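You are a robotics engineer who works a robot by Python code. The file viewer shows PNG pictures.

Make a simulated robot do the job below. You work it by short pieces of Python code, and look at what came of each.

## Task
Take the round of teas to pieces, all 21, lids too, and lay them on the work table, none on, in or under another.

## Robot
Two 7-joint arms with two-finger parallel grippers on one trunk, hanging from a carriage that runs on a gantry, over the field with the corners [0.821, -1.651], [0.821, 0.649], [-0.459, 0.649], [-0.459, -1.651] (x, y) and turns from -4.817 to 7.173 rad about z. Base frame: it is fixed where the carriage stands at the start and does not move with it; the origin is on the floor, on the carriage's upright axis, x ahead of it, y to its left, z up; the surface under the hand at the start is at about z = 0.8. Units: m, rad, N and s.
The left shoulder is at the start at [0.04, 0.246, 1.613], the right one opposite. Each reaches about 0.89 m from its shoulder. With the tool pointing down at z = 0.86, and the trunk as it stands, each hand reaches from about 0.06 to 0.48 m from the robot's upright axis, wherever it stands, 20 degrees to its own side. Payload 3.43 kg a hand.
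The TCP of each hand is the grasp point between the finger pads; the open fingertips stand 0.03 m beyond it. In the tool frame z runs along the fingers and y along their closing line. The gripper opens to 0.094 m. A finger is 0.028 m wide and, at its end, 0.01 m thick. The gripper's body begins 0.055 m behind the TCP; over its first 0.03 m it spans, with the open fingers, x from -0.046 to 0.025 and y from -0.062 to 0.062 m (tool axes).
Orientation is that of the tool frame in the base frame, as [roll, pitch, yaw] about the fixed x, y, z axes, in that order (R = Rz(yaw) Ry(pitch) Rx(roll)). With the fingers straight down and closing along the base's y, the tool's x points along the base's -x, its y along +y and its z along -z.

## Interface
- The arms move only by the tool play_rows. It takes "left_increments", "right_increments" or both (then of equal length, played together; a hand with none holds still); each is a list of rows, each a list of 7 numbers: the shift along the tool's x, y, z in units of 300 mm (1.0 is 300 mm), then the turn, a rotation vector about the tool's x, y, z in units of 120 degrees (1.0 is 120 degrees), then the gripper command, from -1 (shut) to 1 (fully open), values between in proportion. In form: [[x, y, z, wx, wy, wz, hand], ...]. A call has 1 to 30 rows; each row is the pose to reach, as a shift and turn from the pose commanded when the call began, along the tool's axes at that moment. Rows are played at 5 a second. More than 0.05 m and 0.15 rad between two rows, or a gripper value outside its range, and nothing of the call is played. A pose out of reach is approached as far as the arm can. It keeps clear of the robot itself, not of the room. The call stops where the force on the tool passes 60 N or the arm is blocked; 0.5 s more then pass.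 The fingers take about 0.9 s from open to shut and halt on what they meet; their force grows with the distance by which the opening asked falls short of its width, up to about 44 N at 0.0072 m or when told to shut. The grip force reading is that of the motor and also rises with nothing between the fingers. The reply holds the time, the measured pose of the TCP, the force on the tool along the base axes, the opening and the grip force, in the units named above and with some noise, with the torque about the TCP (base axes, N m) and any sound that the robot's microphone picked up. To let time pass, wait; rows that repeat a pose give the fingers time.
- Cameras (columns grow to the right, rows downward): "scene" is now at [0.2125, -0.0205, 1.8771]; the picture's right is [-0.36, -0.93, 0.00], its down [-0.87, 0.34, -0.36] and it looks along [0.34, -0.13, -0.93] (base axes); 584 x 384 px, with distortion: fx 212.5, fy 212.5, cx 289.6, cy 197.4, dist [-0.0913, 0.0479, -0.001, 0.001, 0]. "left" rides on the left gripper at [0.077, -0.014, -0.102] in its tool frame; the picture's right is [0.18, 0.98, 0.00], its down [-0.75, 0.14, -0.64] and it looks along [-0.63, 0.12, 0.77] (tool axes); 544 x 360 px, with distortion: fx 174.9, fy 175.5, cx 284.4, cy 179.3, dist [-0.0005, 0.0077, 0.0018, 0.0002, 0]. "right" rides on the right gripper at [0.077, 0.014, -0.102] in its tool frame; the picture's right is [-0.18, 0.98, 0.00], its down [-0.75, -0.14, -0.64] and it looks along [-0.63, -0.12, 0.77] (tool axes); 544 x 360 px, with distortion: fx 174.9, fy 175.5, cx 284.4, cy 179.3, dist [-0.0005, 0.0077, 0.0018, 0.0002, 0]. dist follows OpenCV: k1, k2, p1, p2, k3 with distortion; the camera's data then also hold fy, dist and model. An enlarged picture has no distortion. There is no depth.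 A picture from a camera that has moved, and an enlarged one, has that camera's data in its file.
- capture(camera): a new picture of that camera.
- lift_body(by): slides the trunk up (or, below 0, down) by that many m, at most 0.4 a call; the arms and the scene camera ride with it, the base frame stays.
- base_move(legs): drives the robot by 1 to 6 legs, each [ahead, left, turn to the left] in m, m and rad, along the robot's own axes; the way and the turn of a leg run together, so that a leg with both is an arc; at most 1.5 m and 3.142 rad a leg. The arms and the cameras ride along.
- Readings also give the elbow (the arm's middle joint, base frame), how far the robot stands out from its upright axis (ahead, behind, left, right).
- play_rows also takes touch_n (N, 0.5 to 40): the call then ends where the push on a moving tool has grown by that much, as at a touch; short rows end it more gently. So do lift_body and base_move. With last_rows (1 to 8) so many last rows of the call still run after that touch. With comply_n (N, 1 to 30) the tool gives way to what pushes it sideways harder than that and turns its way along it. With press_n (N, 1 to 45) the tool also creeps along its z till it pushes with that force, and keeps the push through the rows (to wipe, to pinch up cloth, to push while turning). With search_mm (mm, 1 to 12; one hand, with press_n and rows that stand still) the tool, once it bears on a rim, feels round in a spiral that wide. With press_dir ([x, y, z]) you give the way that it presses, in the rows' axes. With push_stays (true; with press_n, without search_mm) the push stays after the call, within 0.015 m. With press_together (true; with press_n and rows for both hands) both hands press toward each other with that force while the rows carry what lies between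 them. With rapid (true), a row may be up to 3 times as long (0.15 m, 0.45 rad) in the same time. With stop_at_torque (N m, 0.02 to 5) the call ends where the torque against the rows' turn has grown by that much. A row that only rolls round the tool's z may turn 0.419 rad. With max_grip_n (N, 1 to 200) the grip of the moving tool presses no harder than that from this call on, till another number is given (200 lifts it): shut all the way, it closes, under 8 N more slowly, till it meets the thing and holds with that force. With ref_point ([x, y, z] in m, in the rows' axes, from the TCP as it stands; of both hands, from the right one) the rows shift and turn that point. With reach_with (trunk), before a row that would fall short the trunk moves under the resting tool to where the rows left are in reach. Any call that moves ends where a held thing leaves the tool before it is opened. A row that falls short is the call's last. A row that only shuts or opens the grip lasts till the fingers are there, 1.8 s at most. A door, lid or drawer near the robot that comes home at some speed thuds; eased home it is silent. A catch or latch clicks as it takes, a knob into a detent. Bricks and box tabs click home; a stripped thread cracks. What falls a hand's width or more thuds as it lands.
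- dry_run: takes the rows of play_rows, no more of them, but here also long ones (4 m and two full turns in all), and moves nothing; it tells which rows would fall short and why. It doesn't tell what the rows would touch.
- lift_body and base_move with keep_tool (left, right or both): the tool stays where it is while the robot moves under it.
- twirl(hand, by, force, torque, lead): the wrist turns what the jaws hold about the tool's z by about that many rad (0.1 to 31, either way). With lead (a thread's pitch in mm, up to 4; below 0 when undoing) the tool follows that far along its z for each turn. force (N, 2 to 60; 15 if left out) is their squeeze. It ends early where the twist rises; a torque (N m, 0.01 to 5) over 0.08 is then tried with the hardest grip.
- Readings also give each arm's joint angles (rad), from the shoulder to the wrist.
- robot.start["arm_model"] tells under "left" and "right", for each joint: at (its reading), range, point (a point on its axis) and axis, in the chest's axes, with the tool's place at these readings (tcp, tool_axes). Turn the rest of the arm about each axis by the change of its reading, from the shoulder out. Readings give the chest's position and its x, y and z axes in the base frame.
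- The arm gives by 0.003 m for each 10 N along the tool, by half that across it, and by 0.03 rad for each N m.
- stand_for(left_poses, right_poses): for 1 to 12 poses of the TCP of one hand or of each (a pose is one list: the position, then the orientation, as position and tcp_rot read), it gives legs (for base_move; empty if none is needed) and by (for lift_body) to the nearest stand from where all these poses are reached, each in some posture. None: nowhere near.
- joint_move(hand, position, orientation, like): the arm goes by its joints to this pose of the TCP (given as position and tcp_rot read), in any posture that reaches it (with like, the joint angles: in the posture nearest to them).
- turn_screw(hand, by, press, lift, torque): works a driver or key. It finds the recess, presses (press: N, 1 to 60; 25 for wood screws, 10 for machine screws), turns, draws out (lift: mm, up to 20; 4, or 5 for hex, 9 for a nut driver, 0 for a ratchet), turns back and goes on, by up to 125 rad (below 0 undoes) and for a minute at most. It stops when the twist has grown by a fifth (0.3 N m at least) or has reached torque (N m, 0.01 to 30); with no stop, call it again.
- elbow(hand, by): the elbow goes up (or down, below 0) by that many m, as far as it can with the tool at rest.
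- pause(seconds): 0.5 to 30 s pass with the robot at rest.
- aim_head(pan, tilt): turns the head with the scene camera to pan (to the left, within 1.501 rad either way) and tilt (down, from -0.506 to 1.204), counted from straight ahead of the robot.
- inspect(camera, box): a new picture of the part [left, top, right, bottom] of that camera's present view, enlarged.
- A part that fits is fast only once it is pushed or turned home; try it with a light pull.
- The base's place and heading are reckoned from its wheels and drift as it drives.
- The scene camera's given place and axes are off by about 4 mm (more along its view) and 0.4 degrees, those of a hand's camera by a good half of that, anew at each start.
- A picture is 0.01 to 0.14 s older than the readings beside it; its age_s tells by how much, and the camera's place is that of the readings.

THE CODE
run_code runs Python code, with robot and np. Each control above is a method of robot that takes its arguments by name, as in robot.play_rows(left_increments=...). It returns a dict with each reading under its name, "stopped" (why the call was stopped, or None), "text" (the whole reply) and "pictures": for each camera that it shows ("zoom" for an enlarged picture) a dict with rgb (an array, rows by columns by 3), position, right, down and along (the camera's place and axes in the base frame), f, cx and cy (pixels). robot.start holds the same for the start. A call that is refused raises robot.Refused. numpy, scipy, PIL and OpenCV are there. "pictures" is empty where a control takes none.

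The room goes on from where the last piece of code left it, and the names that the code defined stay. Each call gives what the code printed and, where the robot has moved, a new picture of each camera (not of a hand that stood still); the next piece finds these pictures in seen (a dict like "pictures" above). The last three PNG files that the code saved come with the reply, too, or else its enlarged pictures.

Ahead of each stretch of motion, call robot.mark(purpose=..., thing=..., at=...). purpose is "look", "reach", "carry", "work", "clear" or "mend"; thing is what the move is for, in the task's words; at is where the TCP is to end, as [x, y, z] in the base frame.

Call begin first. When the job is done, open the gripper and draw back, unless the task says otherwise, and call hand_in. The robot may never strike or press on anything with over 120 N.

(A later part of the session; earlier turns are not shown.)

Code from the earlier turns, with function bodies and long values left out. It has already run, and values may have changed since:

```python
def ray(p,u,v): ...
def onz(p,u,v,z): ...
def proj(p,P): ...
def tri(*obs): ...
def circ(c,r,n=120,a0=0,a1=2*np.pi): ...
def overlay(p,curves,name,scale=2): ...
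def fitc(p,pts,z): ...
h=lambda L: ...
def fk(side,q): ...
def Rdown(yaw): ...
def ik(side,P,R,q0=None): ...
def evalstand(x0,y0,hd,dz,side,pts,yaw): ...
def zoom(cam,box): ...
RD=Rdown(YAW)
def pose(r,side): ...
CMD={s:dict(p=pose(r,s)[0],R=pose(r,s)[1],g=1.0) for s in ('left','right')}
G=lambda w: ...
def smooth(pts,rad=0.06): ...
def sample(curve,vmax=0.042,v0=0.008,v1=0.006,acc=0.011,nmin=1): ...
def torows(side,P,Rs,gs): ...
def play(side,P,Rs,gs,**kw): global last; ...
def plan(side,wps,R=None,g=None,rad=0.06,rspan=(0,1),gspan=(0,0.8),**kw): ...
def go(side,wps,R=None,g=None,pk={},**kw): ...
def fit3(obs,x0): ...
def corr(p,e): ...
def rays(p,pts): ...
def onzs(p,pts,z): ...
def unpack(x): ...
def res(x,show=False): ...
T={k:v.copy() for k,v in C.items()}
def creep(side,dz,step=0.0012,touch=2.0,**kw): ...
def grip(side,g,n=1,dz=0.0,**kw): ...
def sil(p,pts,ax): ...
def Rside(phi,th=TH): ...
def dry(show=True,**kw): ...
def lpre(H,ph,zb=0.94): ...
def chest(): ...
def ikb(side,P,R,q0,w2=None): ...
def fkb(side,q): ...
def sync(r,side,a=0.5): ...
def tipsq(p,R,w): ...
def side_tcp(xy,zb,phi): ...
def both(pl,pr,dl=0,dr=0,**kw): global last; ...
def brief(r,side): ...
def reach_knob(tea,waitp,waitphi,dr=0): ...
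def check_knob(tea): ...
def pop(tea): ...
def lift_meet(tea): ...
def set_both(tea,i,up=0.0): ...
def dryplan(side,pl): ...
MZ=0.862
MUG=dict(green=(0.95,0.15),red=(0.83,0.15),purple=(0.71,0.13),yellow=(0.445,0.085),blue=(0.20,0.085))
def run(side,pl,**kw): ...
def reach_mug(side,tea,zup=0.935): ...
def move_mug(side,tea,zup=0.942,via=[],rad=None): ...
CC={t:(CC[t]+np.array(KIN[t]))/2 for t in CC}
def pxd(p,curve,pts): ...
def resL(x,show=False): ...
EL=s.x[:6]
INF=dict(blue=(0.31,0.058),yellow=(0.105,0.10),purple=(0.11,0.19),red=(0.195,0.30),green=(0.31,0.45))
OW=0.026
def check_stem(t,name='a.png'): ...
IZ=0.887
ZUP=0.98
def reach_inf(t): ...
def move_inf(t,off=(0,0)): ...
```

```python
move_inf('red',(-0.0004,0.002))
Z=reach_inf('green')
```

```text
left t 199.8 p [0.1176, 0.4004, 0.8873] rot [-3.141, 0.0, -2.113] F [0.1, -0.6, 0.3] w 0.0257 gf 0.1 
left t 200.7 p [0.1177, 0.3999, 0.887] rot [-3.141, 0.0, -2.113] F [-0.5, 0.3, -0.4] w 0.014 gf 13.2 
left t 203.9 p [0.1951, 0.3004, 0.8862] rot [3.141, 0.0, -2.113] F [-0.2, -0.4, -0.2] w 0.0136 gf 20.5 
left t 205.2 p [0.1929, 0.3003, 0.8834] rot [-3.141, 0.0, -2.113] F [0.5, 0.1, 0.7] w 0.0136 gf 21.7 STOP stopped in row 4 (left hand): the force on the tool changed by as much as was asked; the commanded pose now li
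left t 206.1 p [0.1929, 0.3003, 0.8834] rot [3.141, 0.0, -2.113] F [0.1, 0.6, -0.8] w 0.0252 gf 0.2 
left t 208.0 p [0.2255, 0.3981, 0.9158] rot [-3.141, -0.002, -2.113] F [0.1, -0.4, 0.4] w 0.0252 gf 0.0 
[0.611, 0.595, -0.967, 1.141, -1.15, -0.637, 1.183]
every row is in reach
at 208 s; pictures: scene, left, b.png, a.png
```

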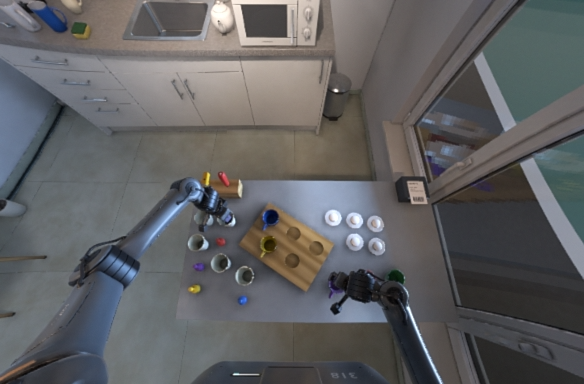

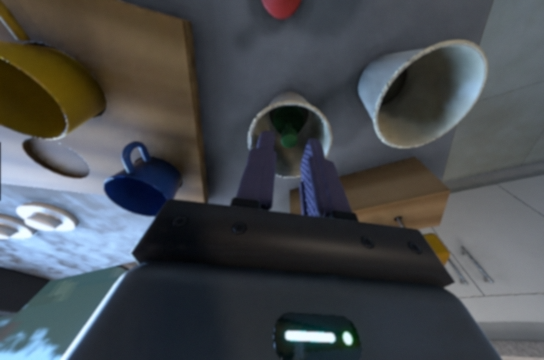

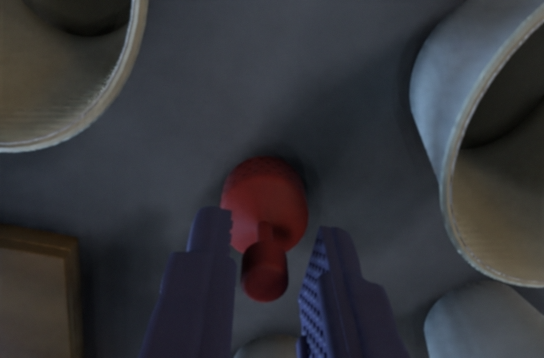

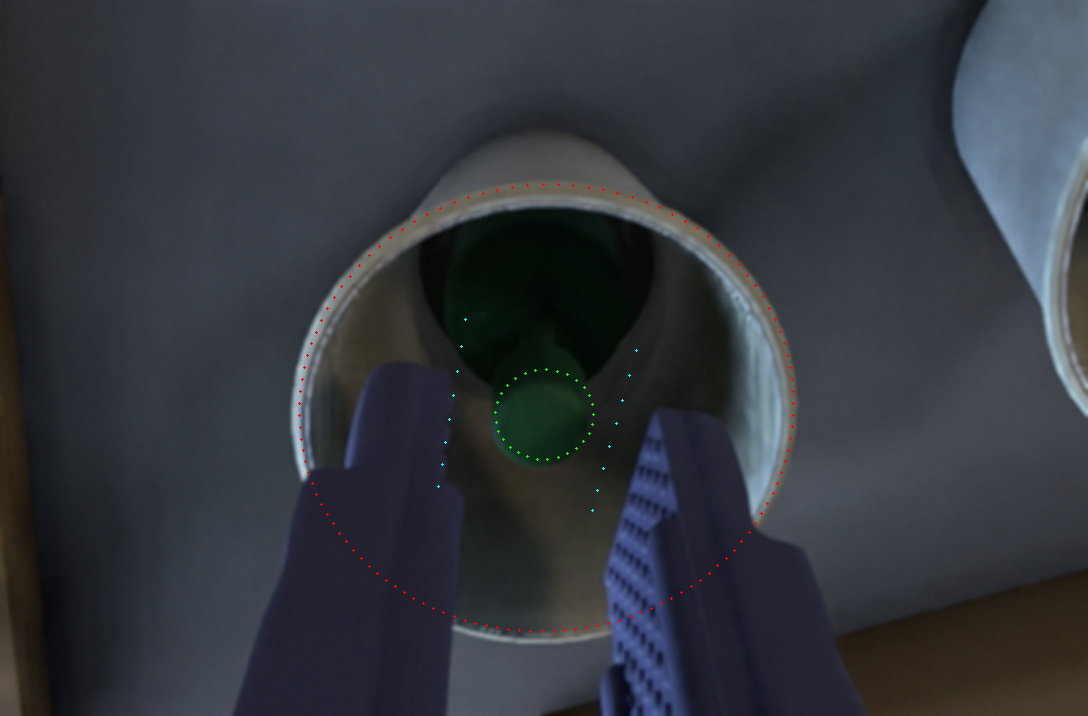

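```python
OW=0.055
move_inf('green',(0.0006,0.0006))
c=CMD['left']['p']; t=T['blue']
robot.mark(purpose='reach',thing='blue mug',at=[*map(float,t),MZ])
pl=plan('left',[[c[0],c[1],0.935],[t[0],t[1],0.935],[t[0],t[1],MZ]],R=RD,g=1.0,rad=[0.03,0.028],v1=0.005,vmax=0.03,gspan=(0.05,0.2))
print(len(pl[0]))
r=run('left',pl)
Z=zoom('left',[180,50,400,210]); overlay(corr(Z,EL),[circ([*t,.869],.0357)],'a.png',1)
x,y=MUG['blue']
dry(left=[(np.array(p),RD) for p in ([*t,0.95],[x,y,0.95],[x,y,0.845])])
x,y=MUG['yellow']
dry(left=[(np.array(p),RD) for p in ([*t,0.95],[x,y,0.95],[x,y,0.845])]);
```

```text
left t 209.6 p [0.2245, 0.3982, 0.8882] rot [-3.141, 0.0, -2.113] F [0.6, -0.6, -0.4] w 0.0252 gf 0.0 
left t 210.5 p [0.2246, 0.3983, 0.8882] rot [-3.141, 0.0, -2.113] F [0.0, 0.4, 0.7] w 0.014 gf 14.6 
left t 213.5 p [0.3105, 0.4512, 0.8865] rot [-3.141, 0.0, -2.113] F [1.1, -0.2, 0.4] w 0.0139 gf 21.1 
left t 214.9 p [0.31, 0.4514, 0.8841] rot [-3.139, 0.0, -2.113] F [0.6, -0.3, 1.5] w 0.0139 gf 21.5 STOP stopped in row 5 (left hand): the force on the tool changed by as much as was asked; the commanded pose now li
left t 215.9 p [0.3099, 0.4513, 0.8841] rot [-3.139, 0.0, -2.113] F [0.0, -0.7, 0.0] w 0.0557 gf 0.0 
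10
left t 218.3 p [0.4223, 0.4062, 0.8615] rot [-3.139, 0.0, -2.113] F [0.5, -0.4, 0.7] w 0.0939 gf 0.0 
every row is in reach
every row is in reach
at 218 s; pictures: scene, left, b.png, a.png
```

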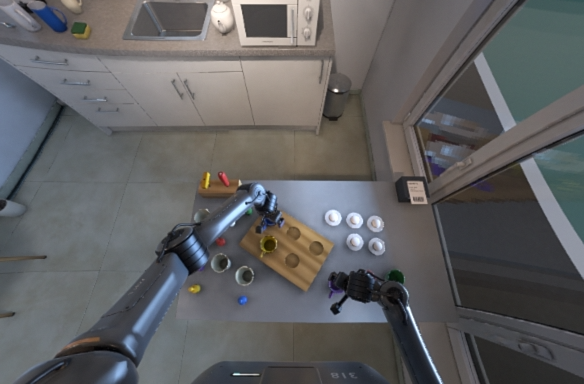

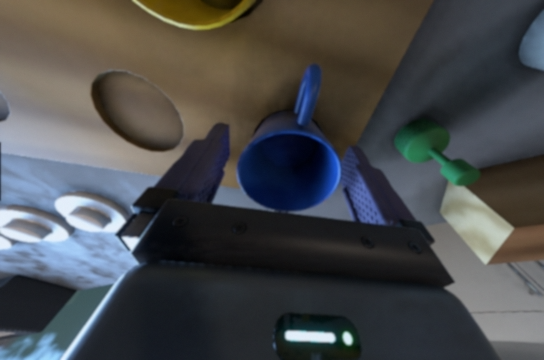

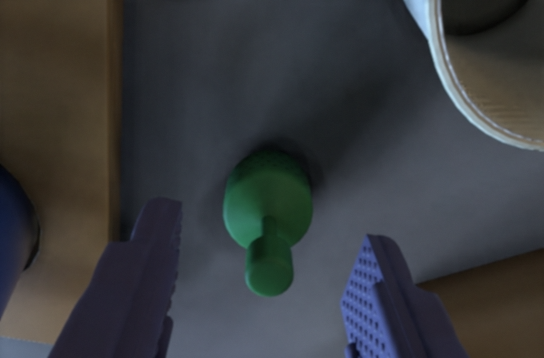

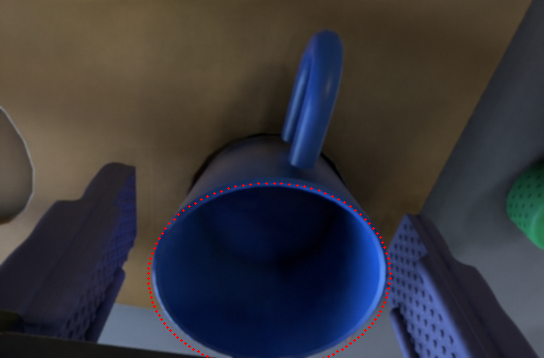

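```python
MUG['blue'],MUG['yellow']=(0.447,0.088),(0.205,0.088)
r=move_mug('left','blue',zup=0.95)
r=reach_mug('left','yellow')
t=T['yellow']
Z=zoom('left',[180,50,400,210]); overlay(corr(Z,EL),[circ([*t,.869],.0357)],'a.png',1)
x,y=MUG['yellow']
dry(left=[(np.array(p),RD) for p in ([*t,0.955],[x,y,0.955],[x,y,0.845],[x,y,0.98])]);
```

```text
left t 219.9 p [0.422, 0.4061, 0.8614] rot [-3.139, 0.0, -2.113] F [0.5, -0.2, -0.4] w 0.0711 gf 20.0 
left t 223.4 p [0.4473, 0.0865, 0.8506] rot [-3.139, 0.0, -2.113] F [0.5, 0.3, 0.0] w 0.0709 gf 19.9 
left t 224.9 p [0.4459, 0.0882, 0.8473] rot [-3.139, 0.0, -2.112] F [0.6, -0.4, -0.2] w 0.0709 gf 20.1 STOP stopped in row 5 (left hand): the force on the tool changed by as much as was asked; the commanded pose now li
left t 225.8 p [0.4477, 0.0879, 0.8484] rot [-3.139, 0.0, -2.112] F [0.0, 0.3, 0.5] w 0.0934 gf 0.2 
left t 228.6 p [0.4178, 0.2879, 0.8632] rot [-3.138, -0.001, -2.115] F [-0.3, 0.5, 0.3] w 0.0934 gf 0.1 
every row is in reach
at 229 s; pictures: scene, left, a.png
```

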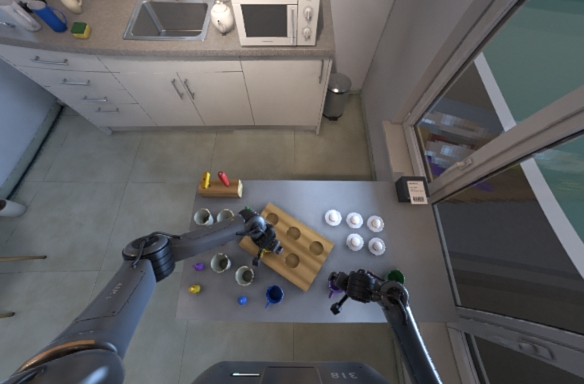

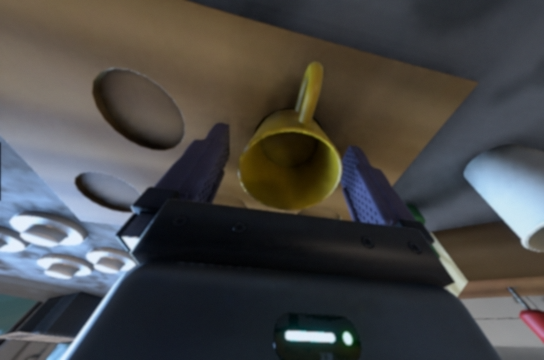

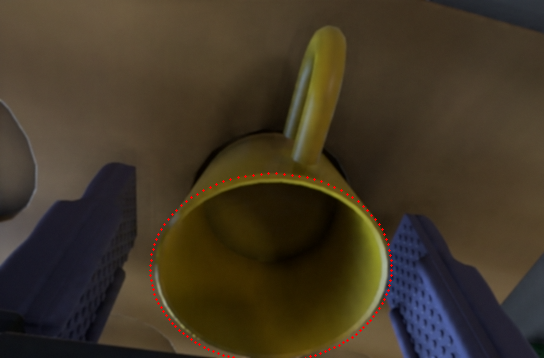

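```python
r=move_mug('left','yellow',zup=0.962,rad=[0.03,0.04])
c=CMD['left']['p']
robot.mark(purpose='clear',thing='yellow mug',at=[float(c[0]),float(c[1]),0.99])
r=run('left',plan('left',[[c[0],c[1],0.99]]))
Fa=zoom('scene',[165,170,300,325]); Fb=zoom('scene',[285,190,430,325])
overlay(Fa,[],'a.png');overlay(Fb,[],'b.png')
```

```text
left t 230.2 p [0.4177, 0.2878, 0.8632] rot [-3.138, -0.001, -2.112] F [-1.1, 0.9, -0.1] w 0.0706 gf 20.4 
left t 233.8 p [0.2053, 0.0877, 0.8523] rot [-3.139, 0.0, -2.113] F [-0.2, 0.4, 0.5] w 0.0706 gf 19.9 
left t 235.2 p [0.2048, 0.0894, 0.8484] rot [-3.138, 0.0, -2.112] F [0.7, -0.1, 0.4] w 0.0707 gf 19.3 STOP stopped in row 5 (left hand): the force on the tool changed by as much as was asked; the commanded pose now li
left t 236.2 p [0.2048, 0.0893, 0.8484] rot [-3.138, 0.0, -2.112] F [-0.3, 0.5, -0.1] w 0.0937 gf 0.1 
left t 238.0 p [0.2066, 0.0874, 0.9899] rot [-3.138, 0.001, -2.112] F [0.1, -0.1, 0.1] w 0.0937 gf 0.1
at 238 s; pictures: scene, left, a.png, b.png
```

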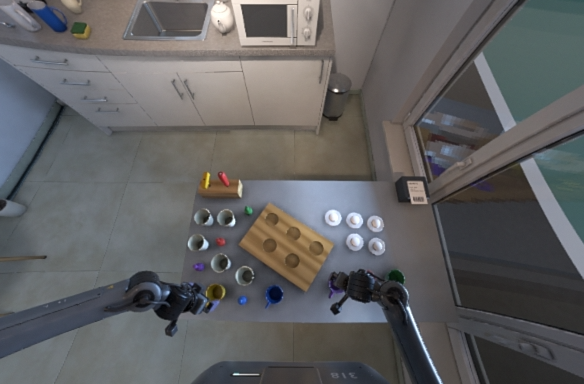

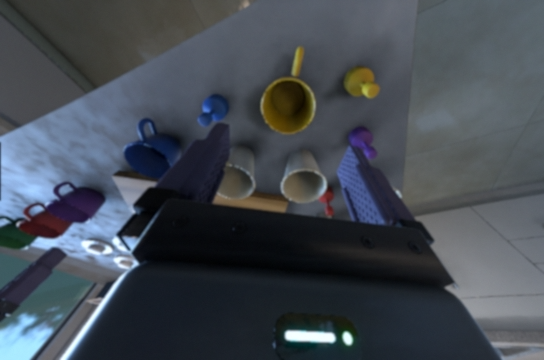

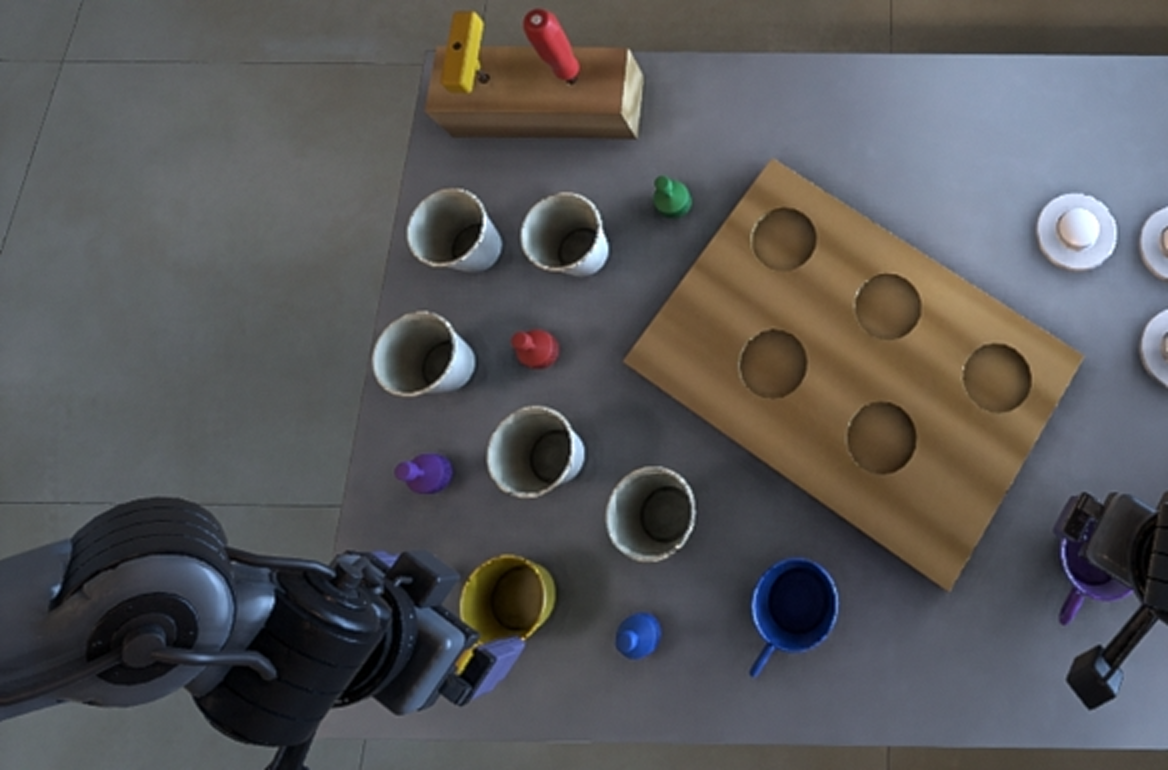

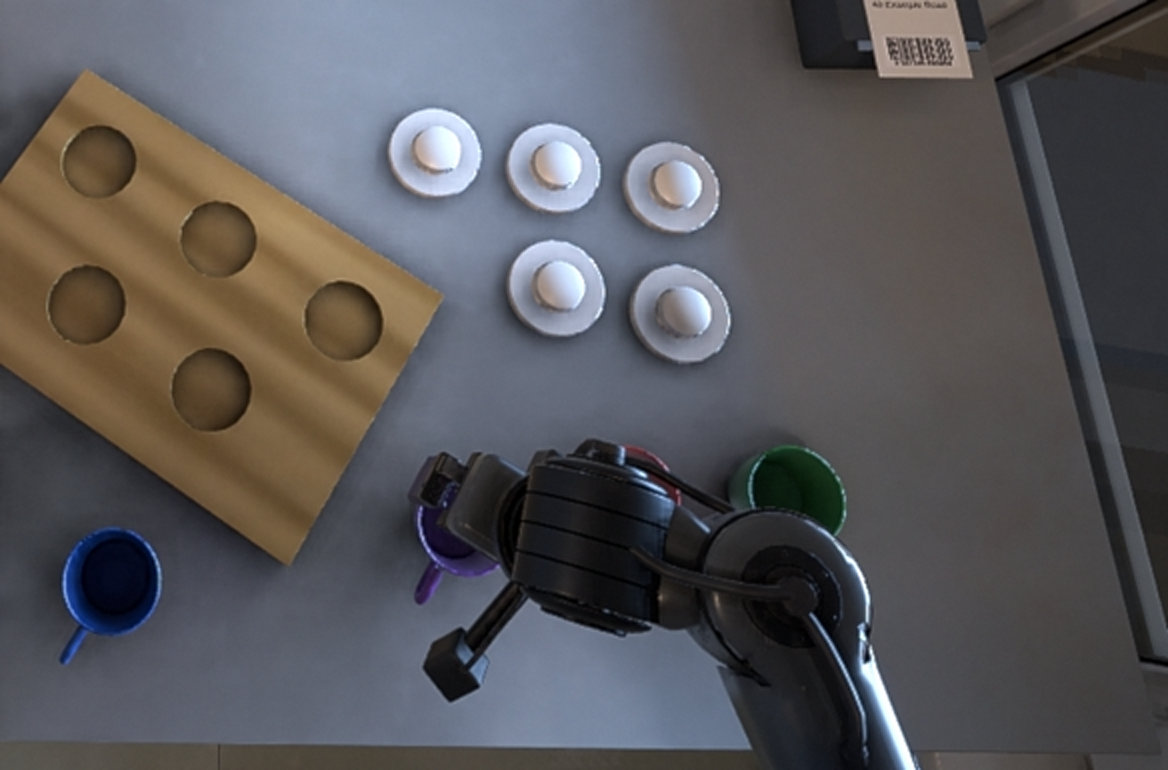

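```python
robot.mark(purpose='clear',thing='the pieces of the round of teas',at=[0.207,0.087,1.09])
r=robot.lift_body(by=0.1); last=r; brief(r,'left'); brief(r,'right')
Fa=zoom('scene',[175,175,420,330]); overlay(Fa,[],'a.png')
Fr=zoom('right',[120,20,420,210]); overlay(Fr,[],'b.png',1)
```

```text
left t 239.8 p [0.2054, 0.0861, 1.0885] rot [-3.138, 0.0, -2.112] F [-0.5, 0.0, -0.3] w 0.0937 gf 0.0 
right t 239.8 p [0.7051, 0.1288, 1.0574] rot [-3.139, -0.002, -2.118] F [-0.5, 0.0, -1.2] w 0.0935 gf 0.0
at 240 s; pictures: scene, right, left, a.png, b.png
```

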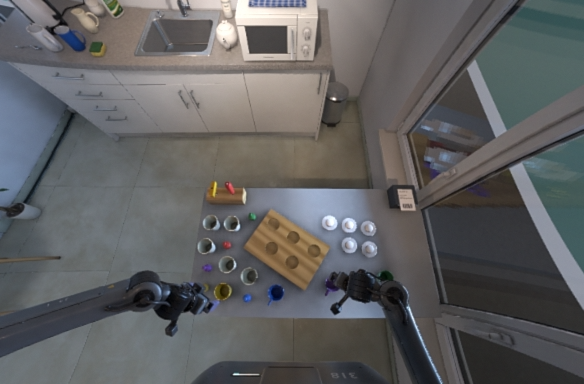

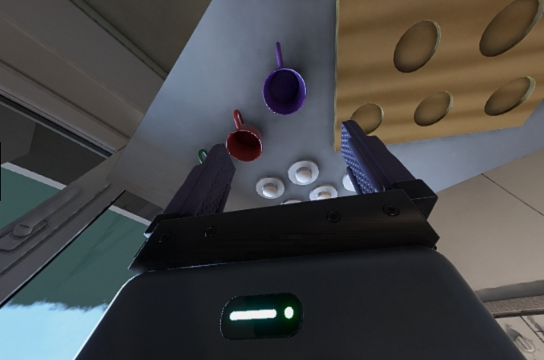

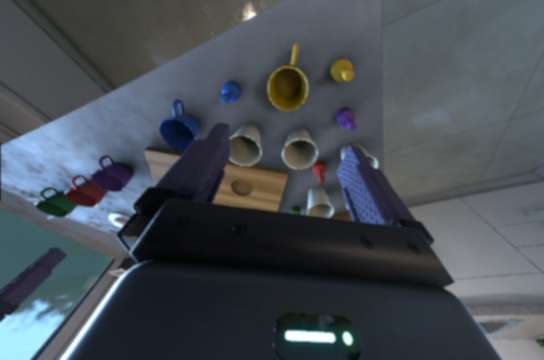

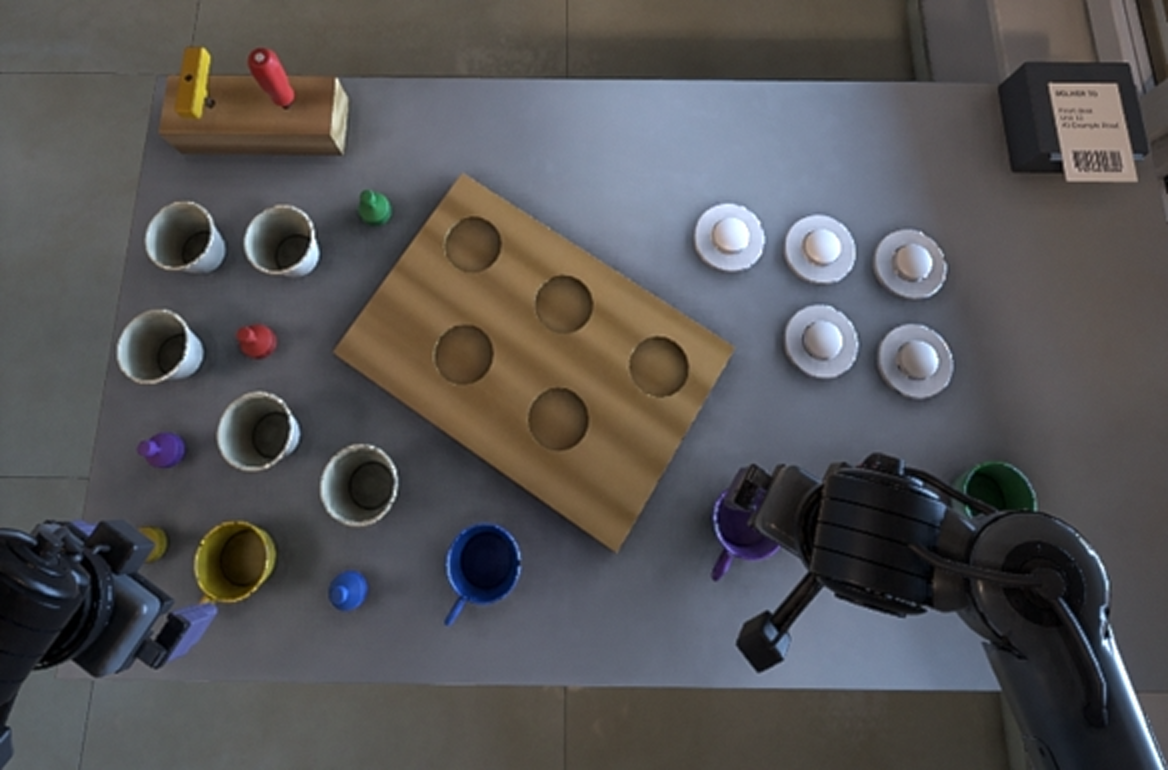

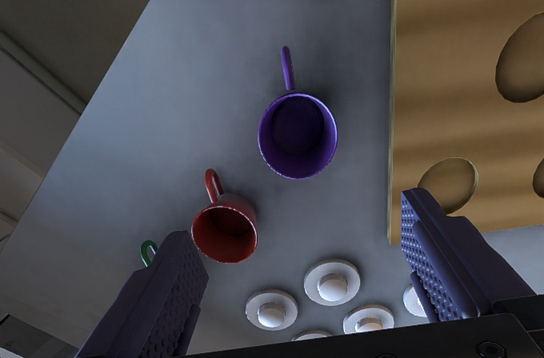

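Request:
hand_in()

```text
Handed in.
```

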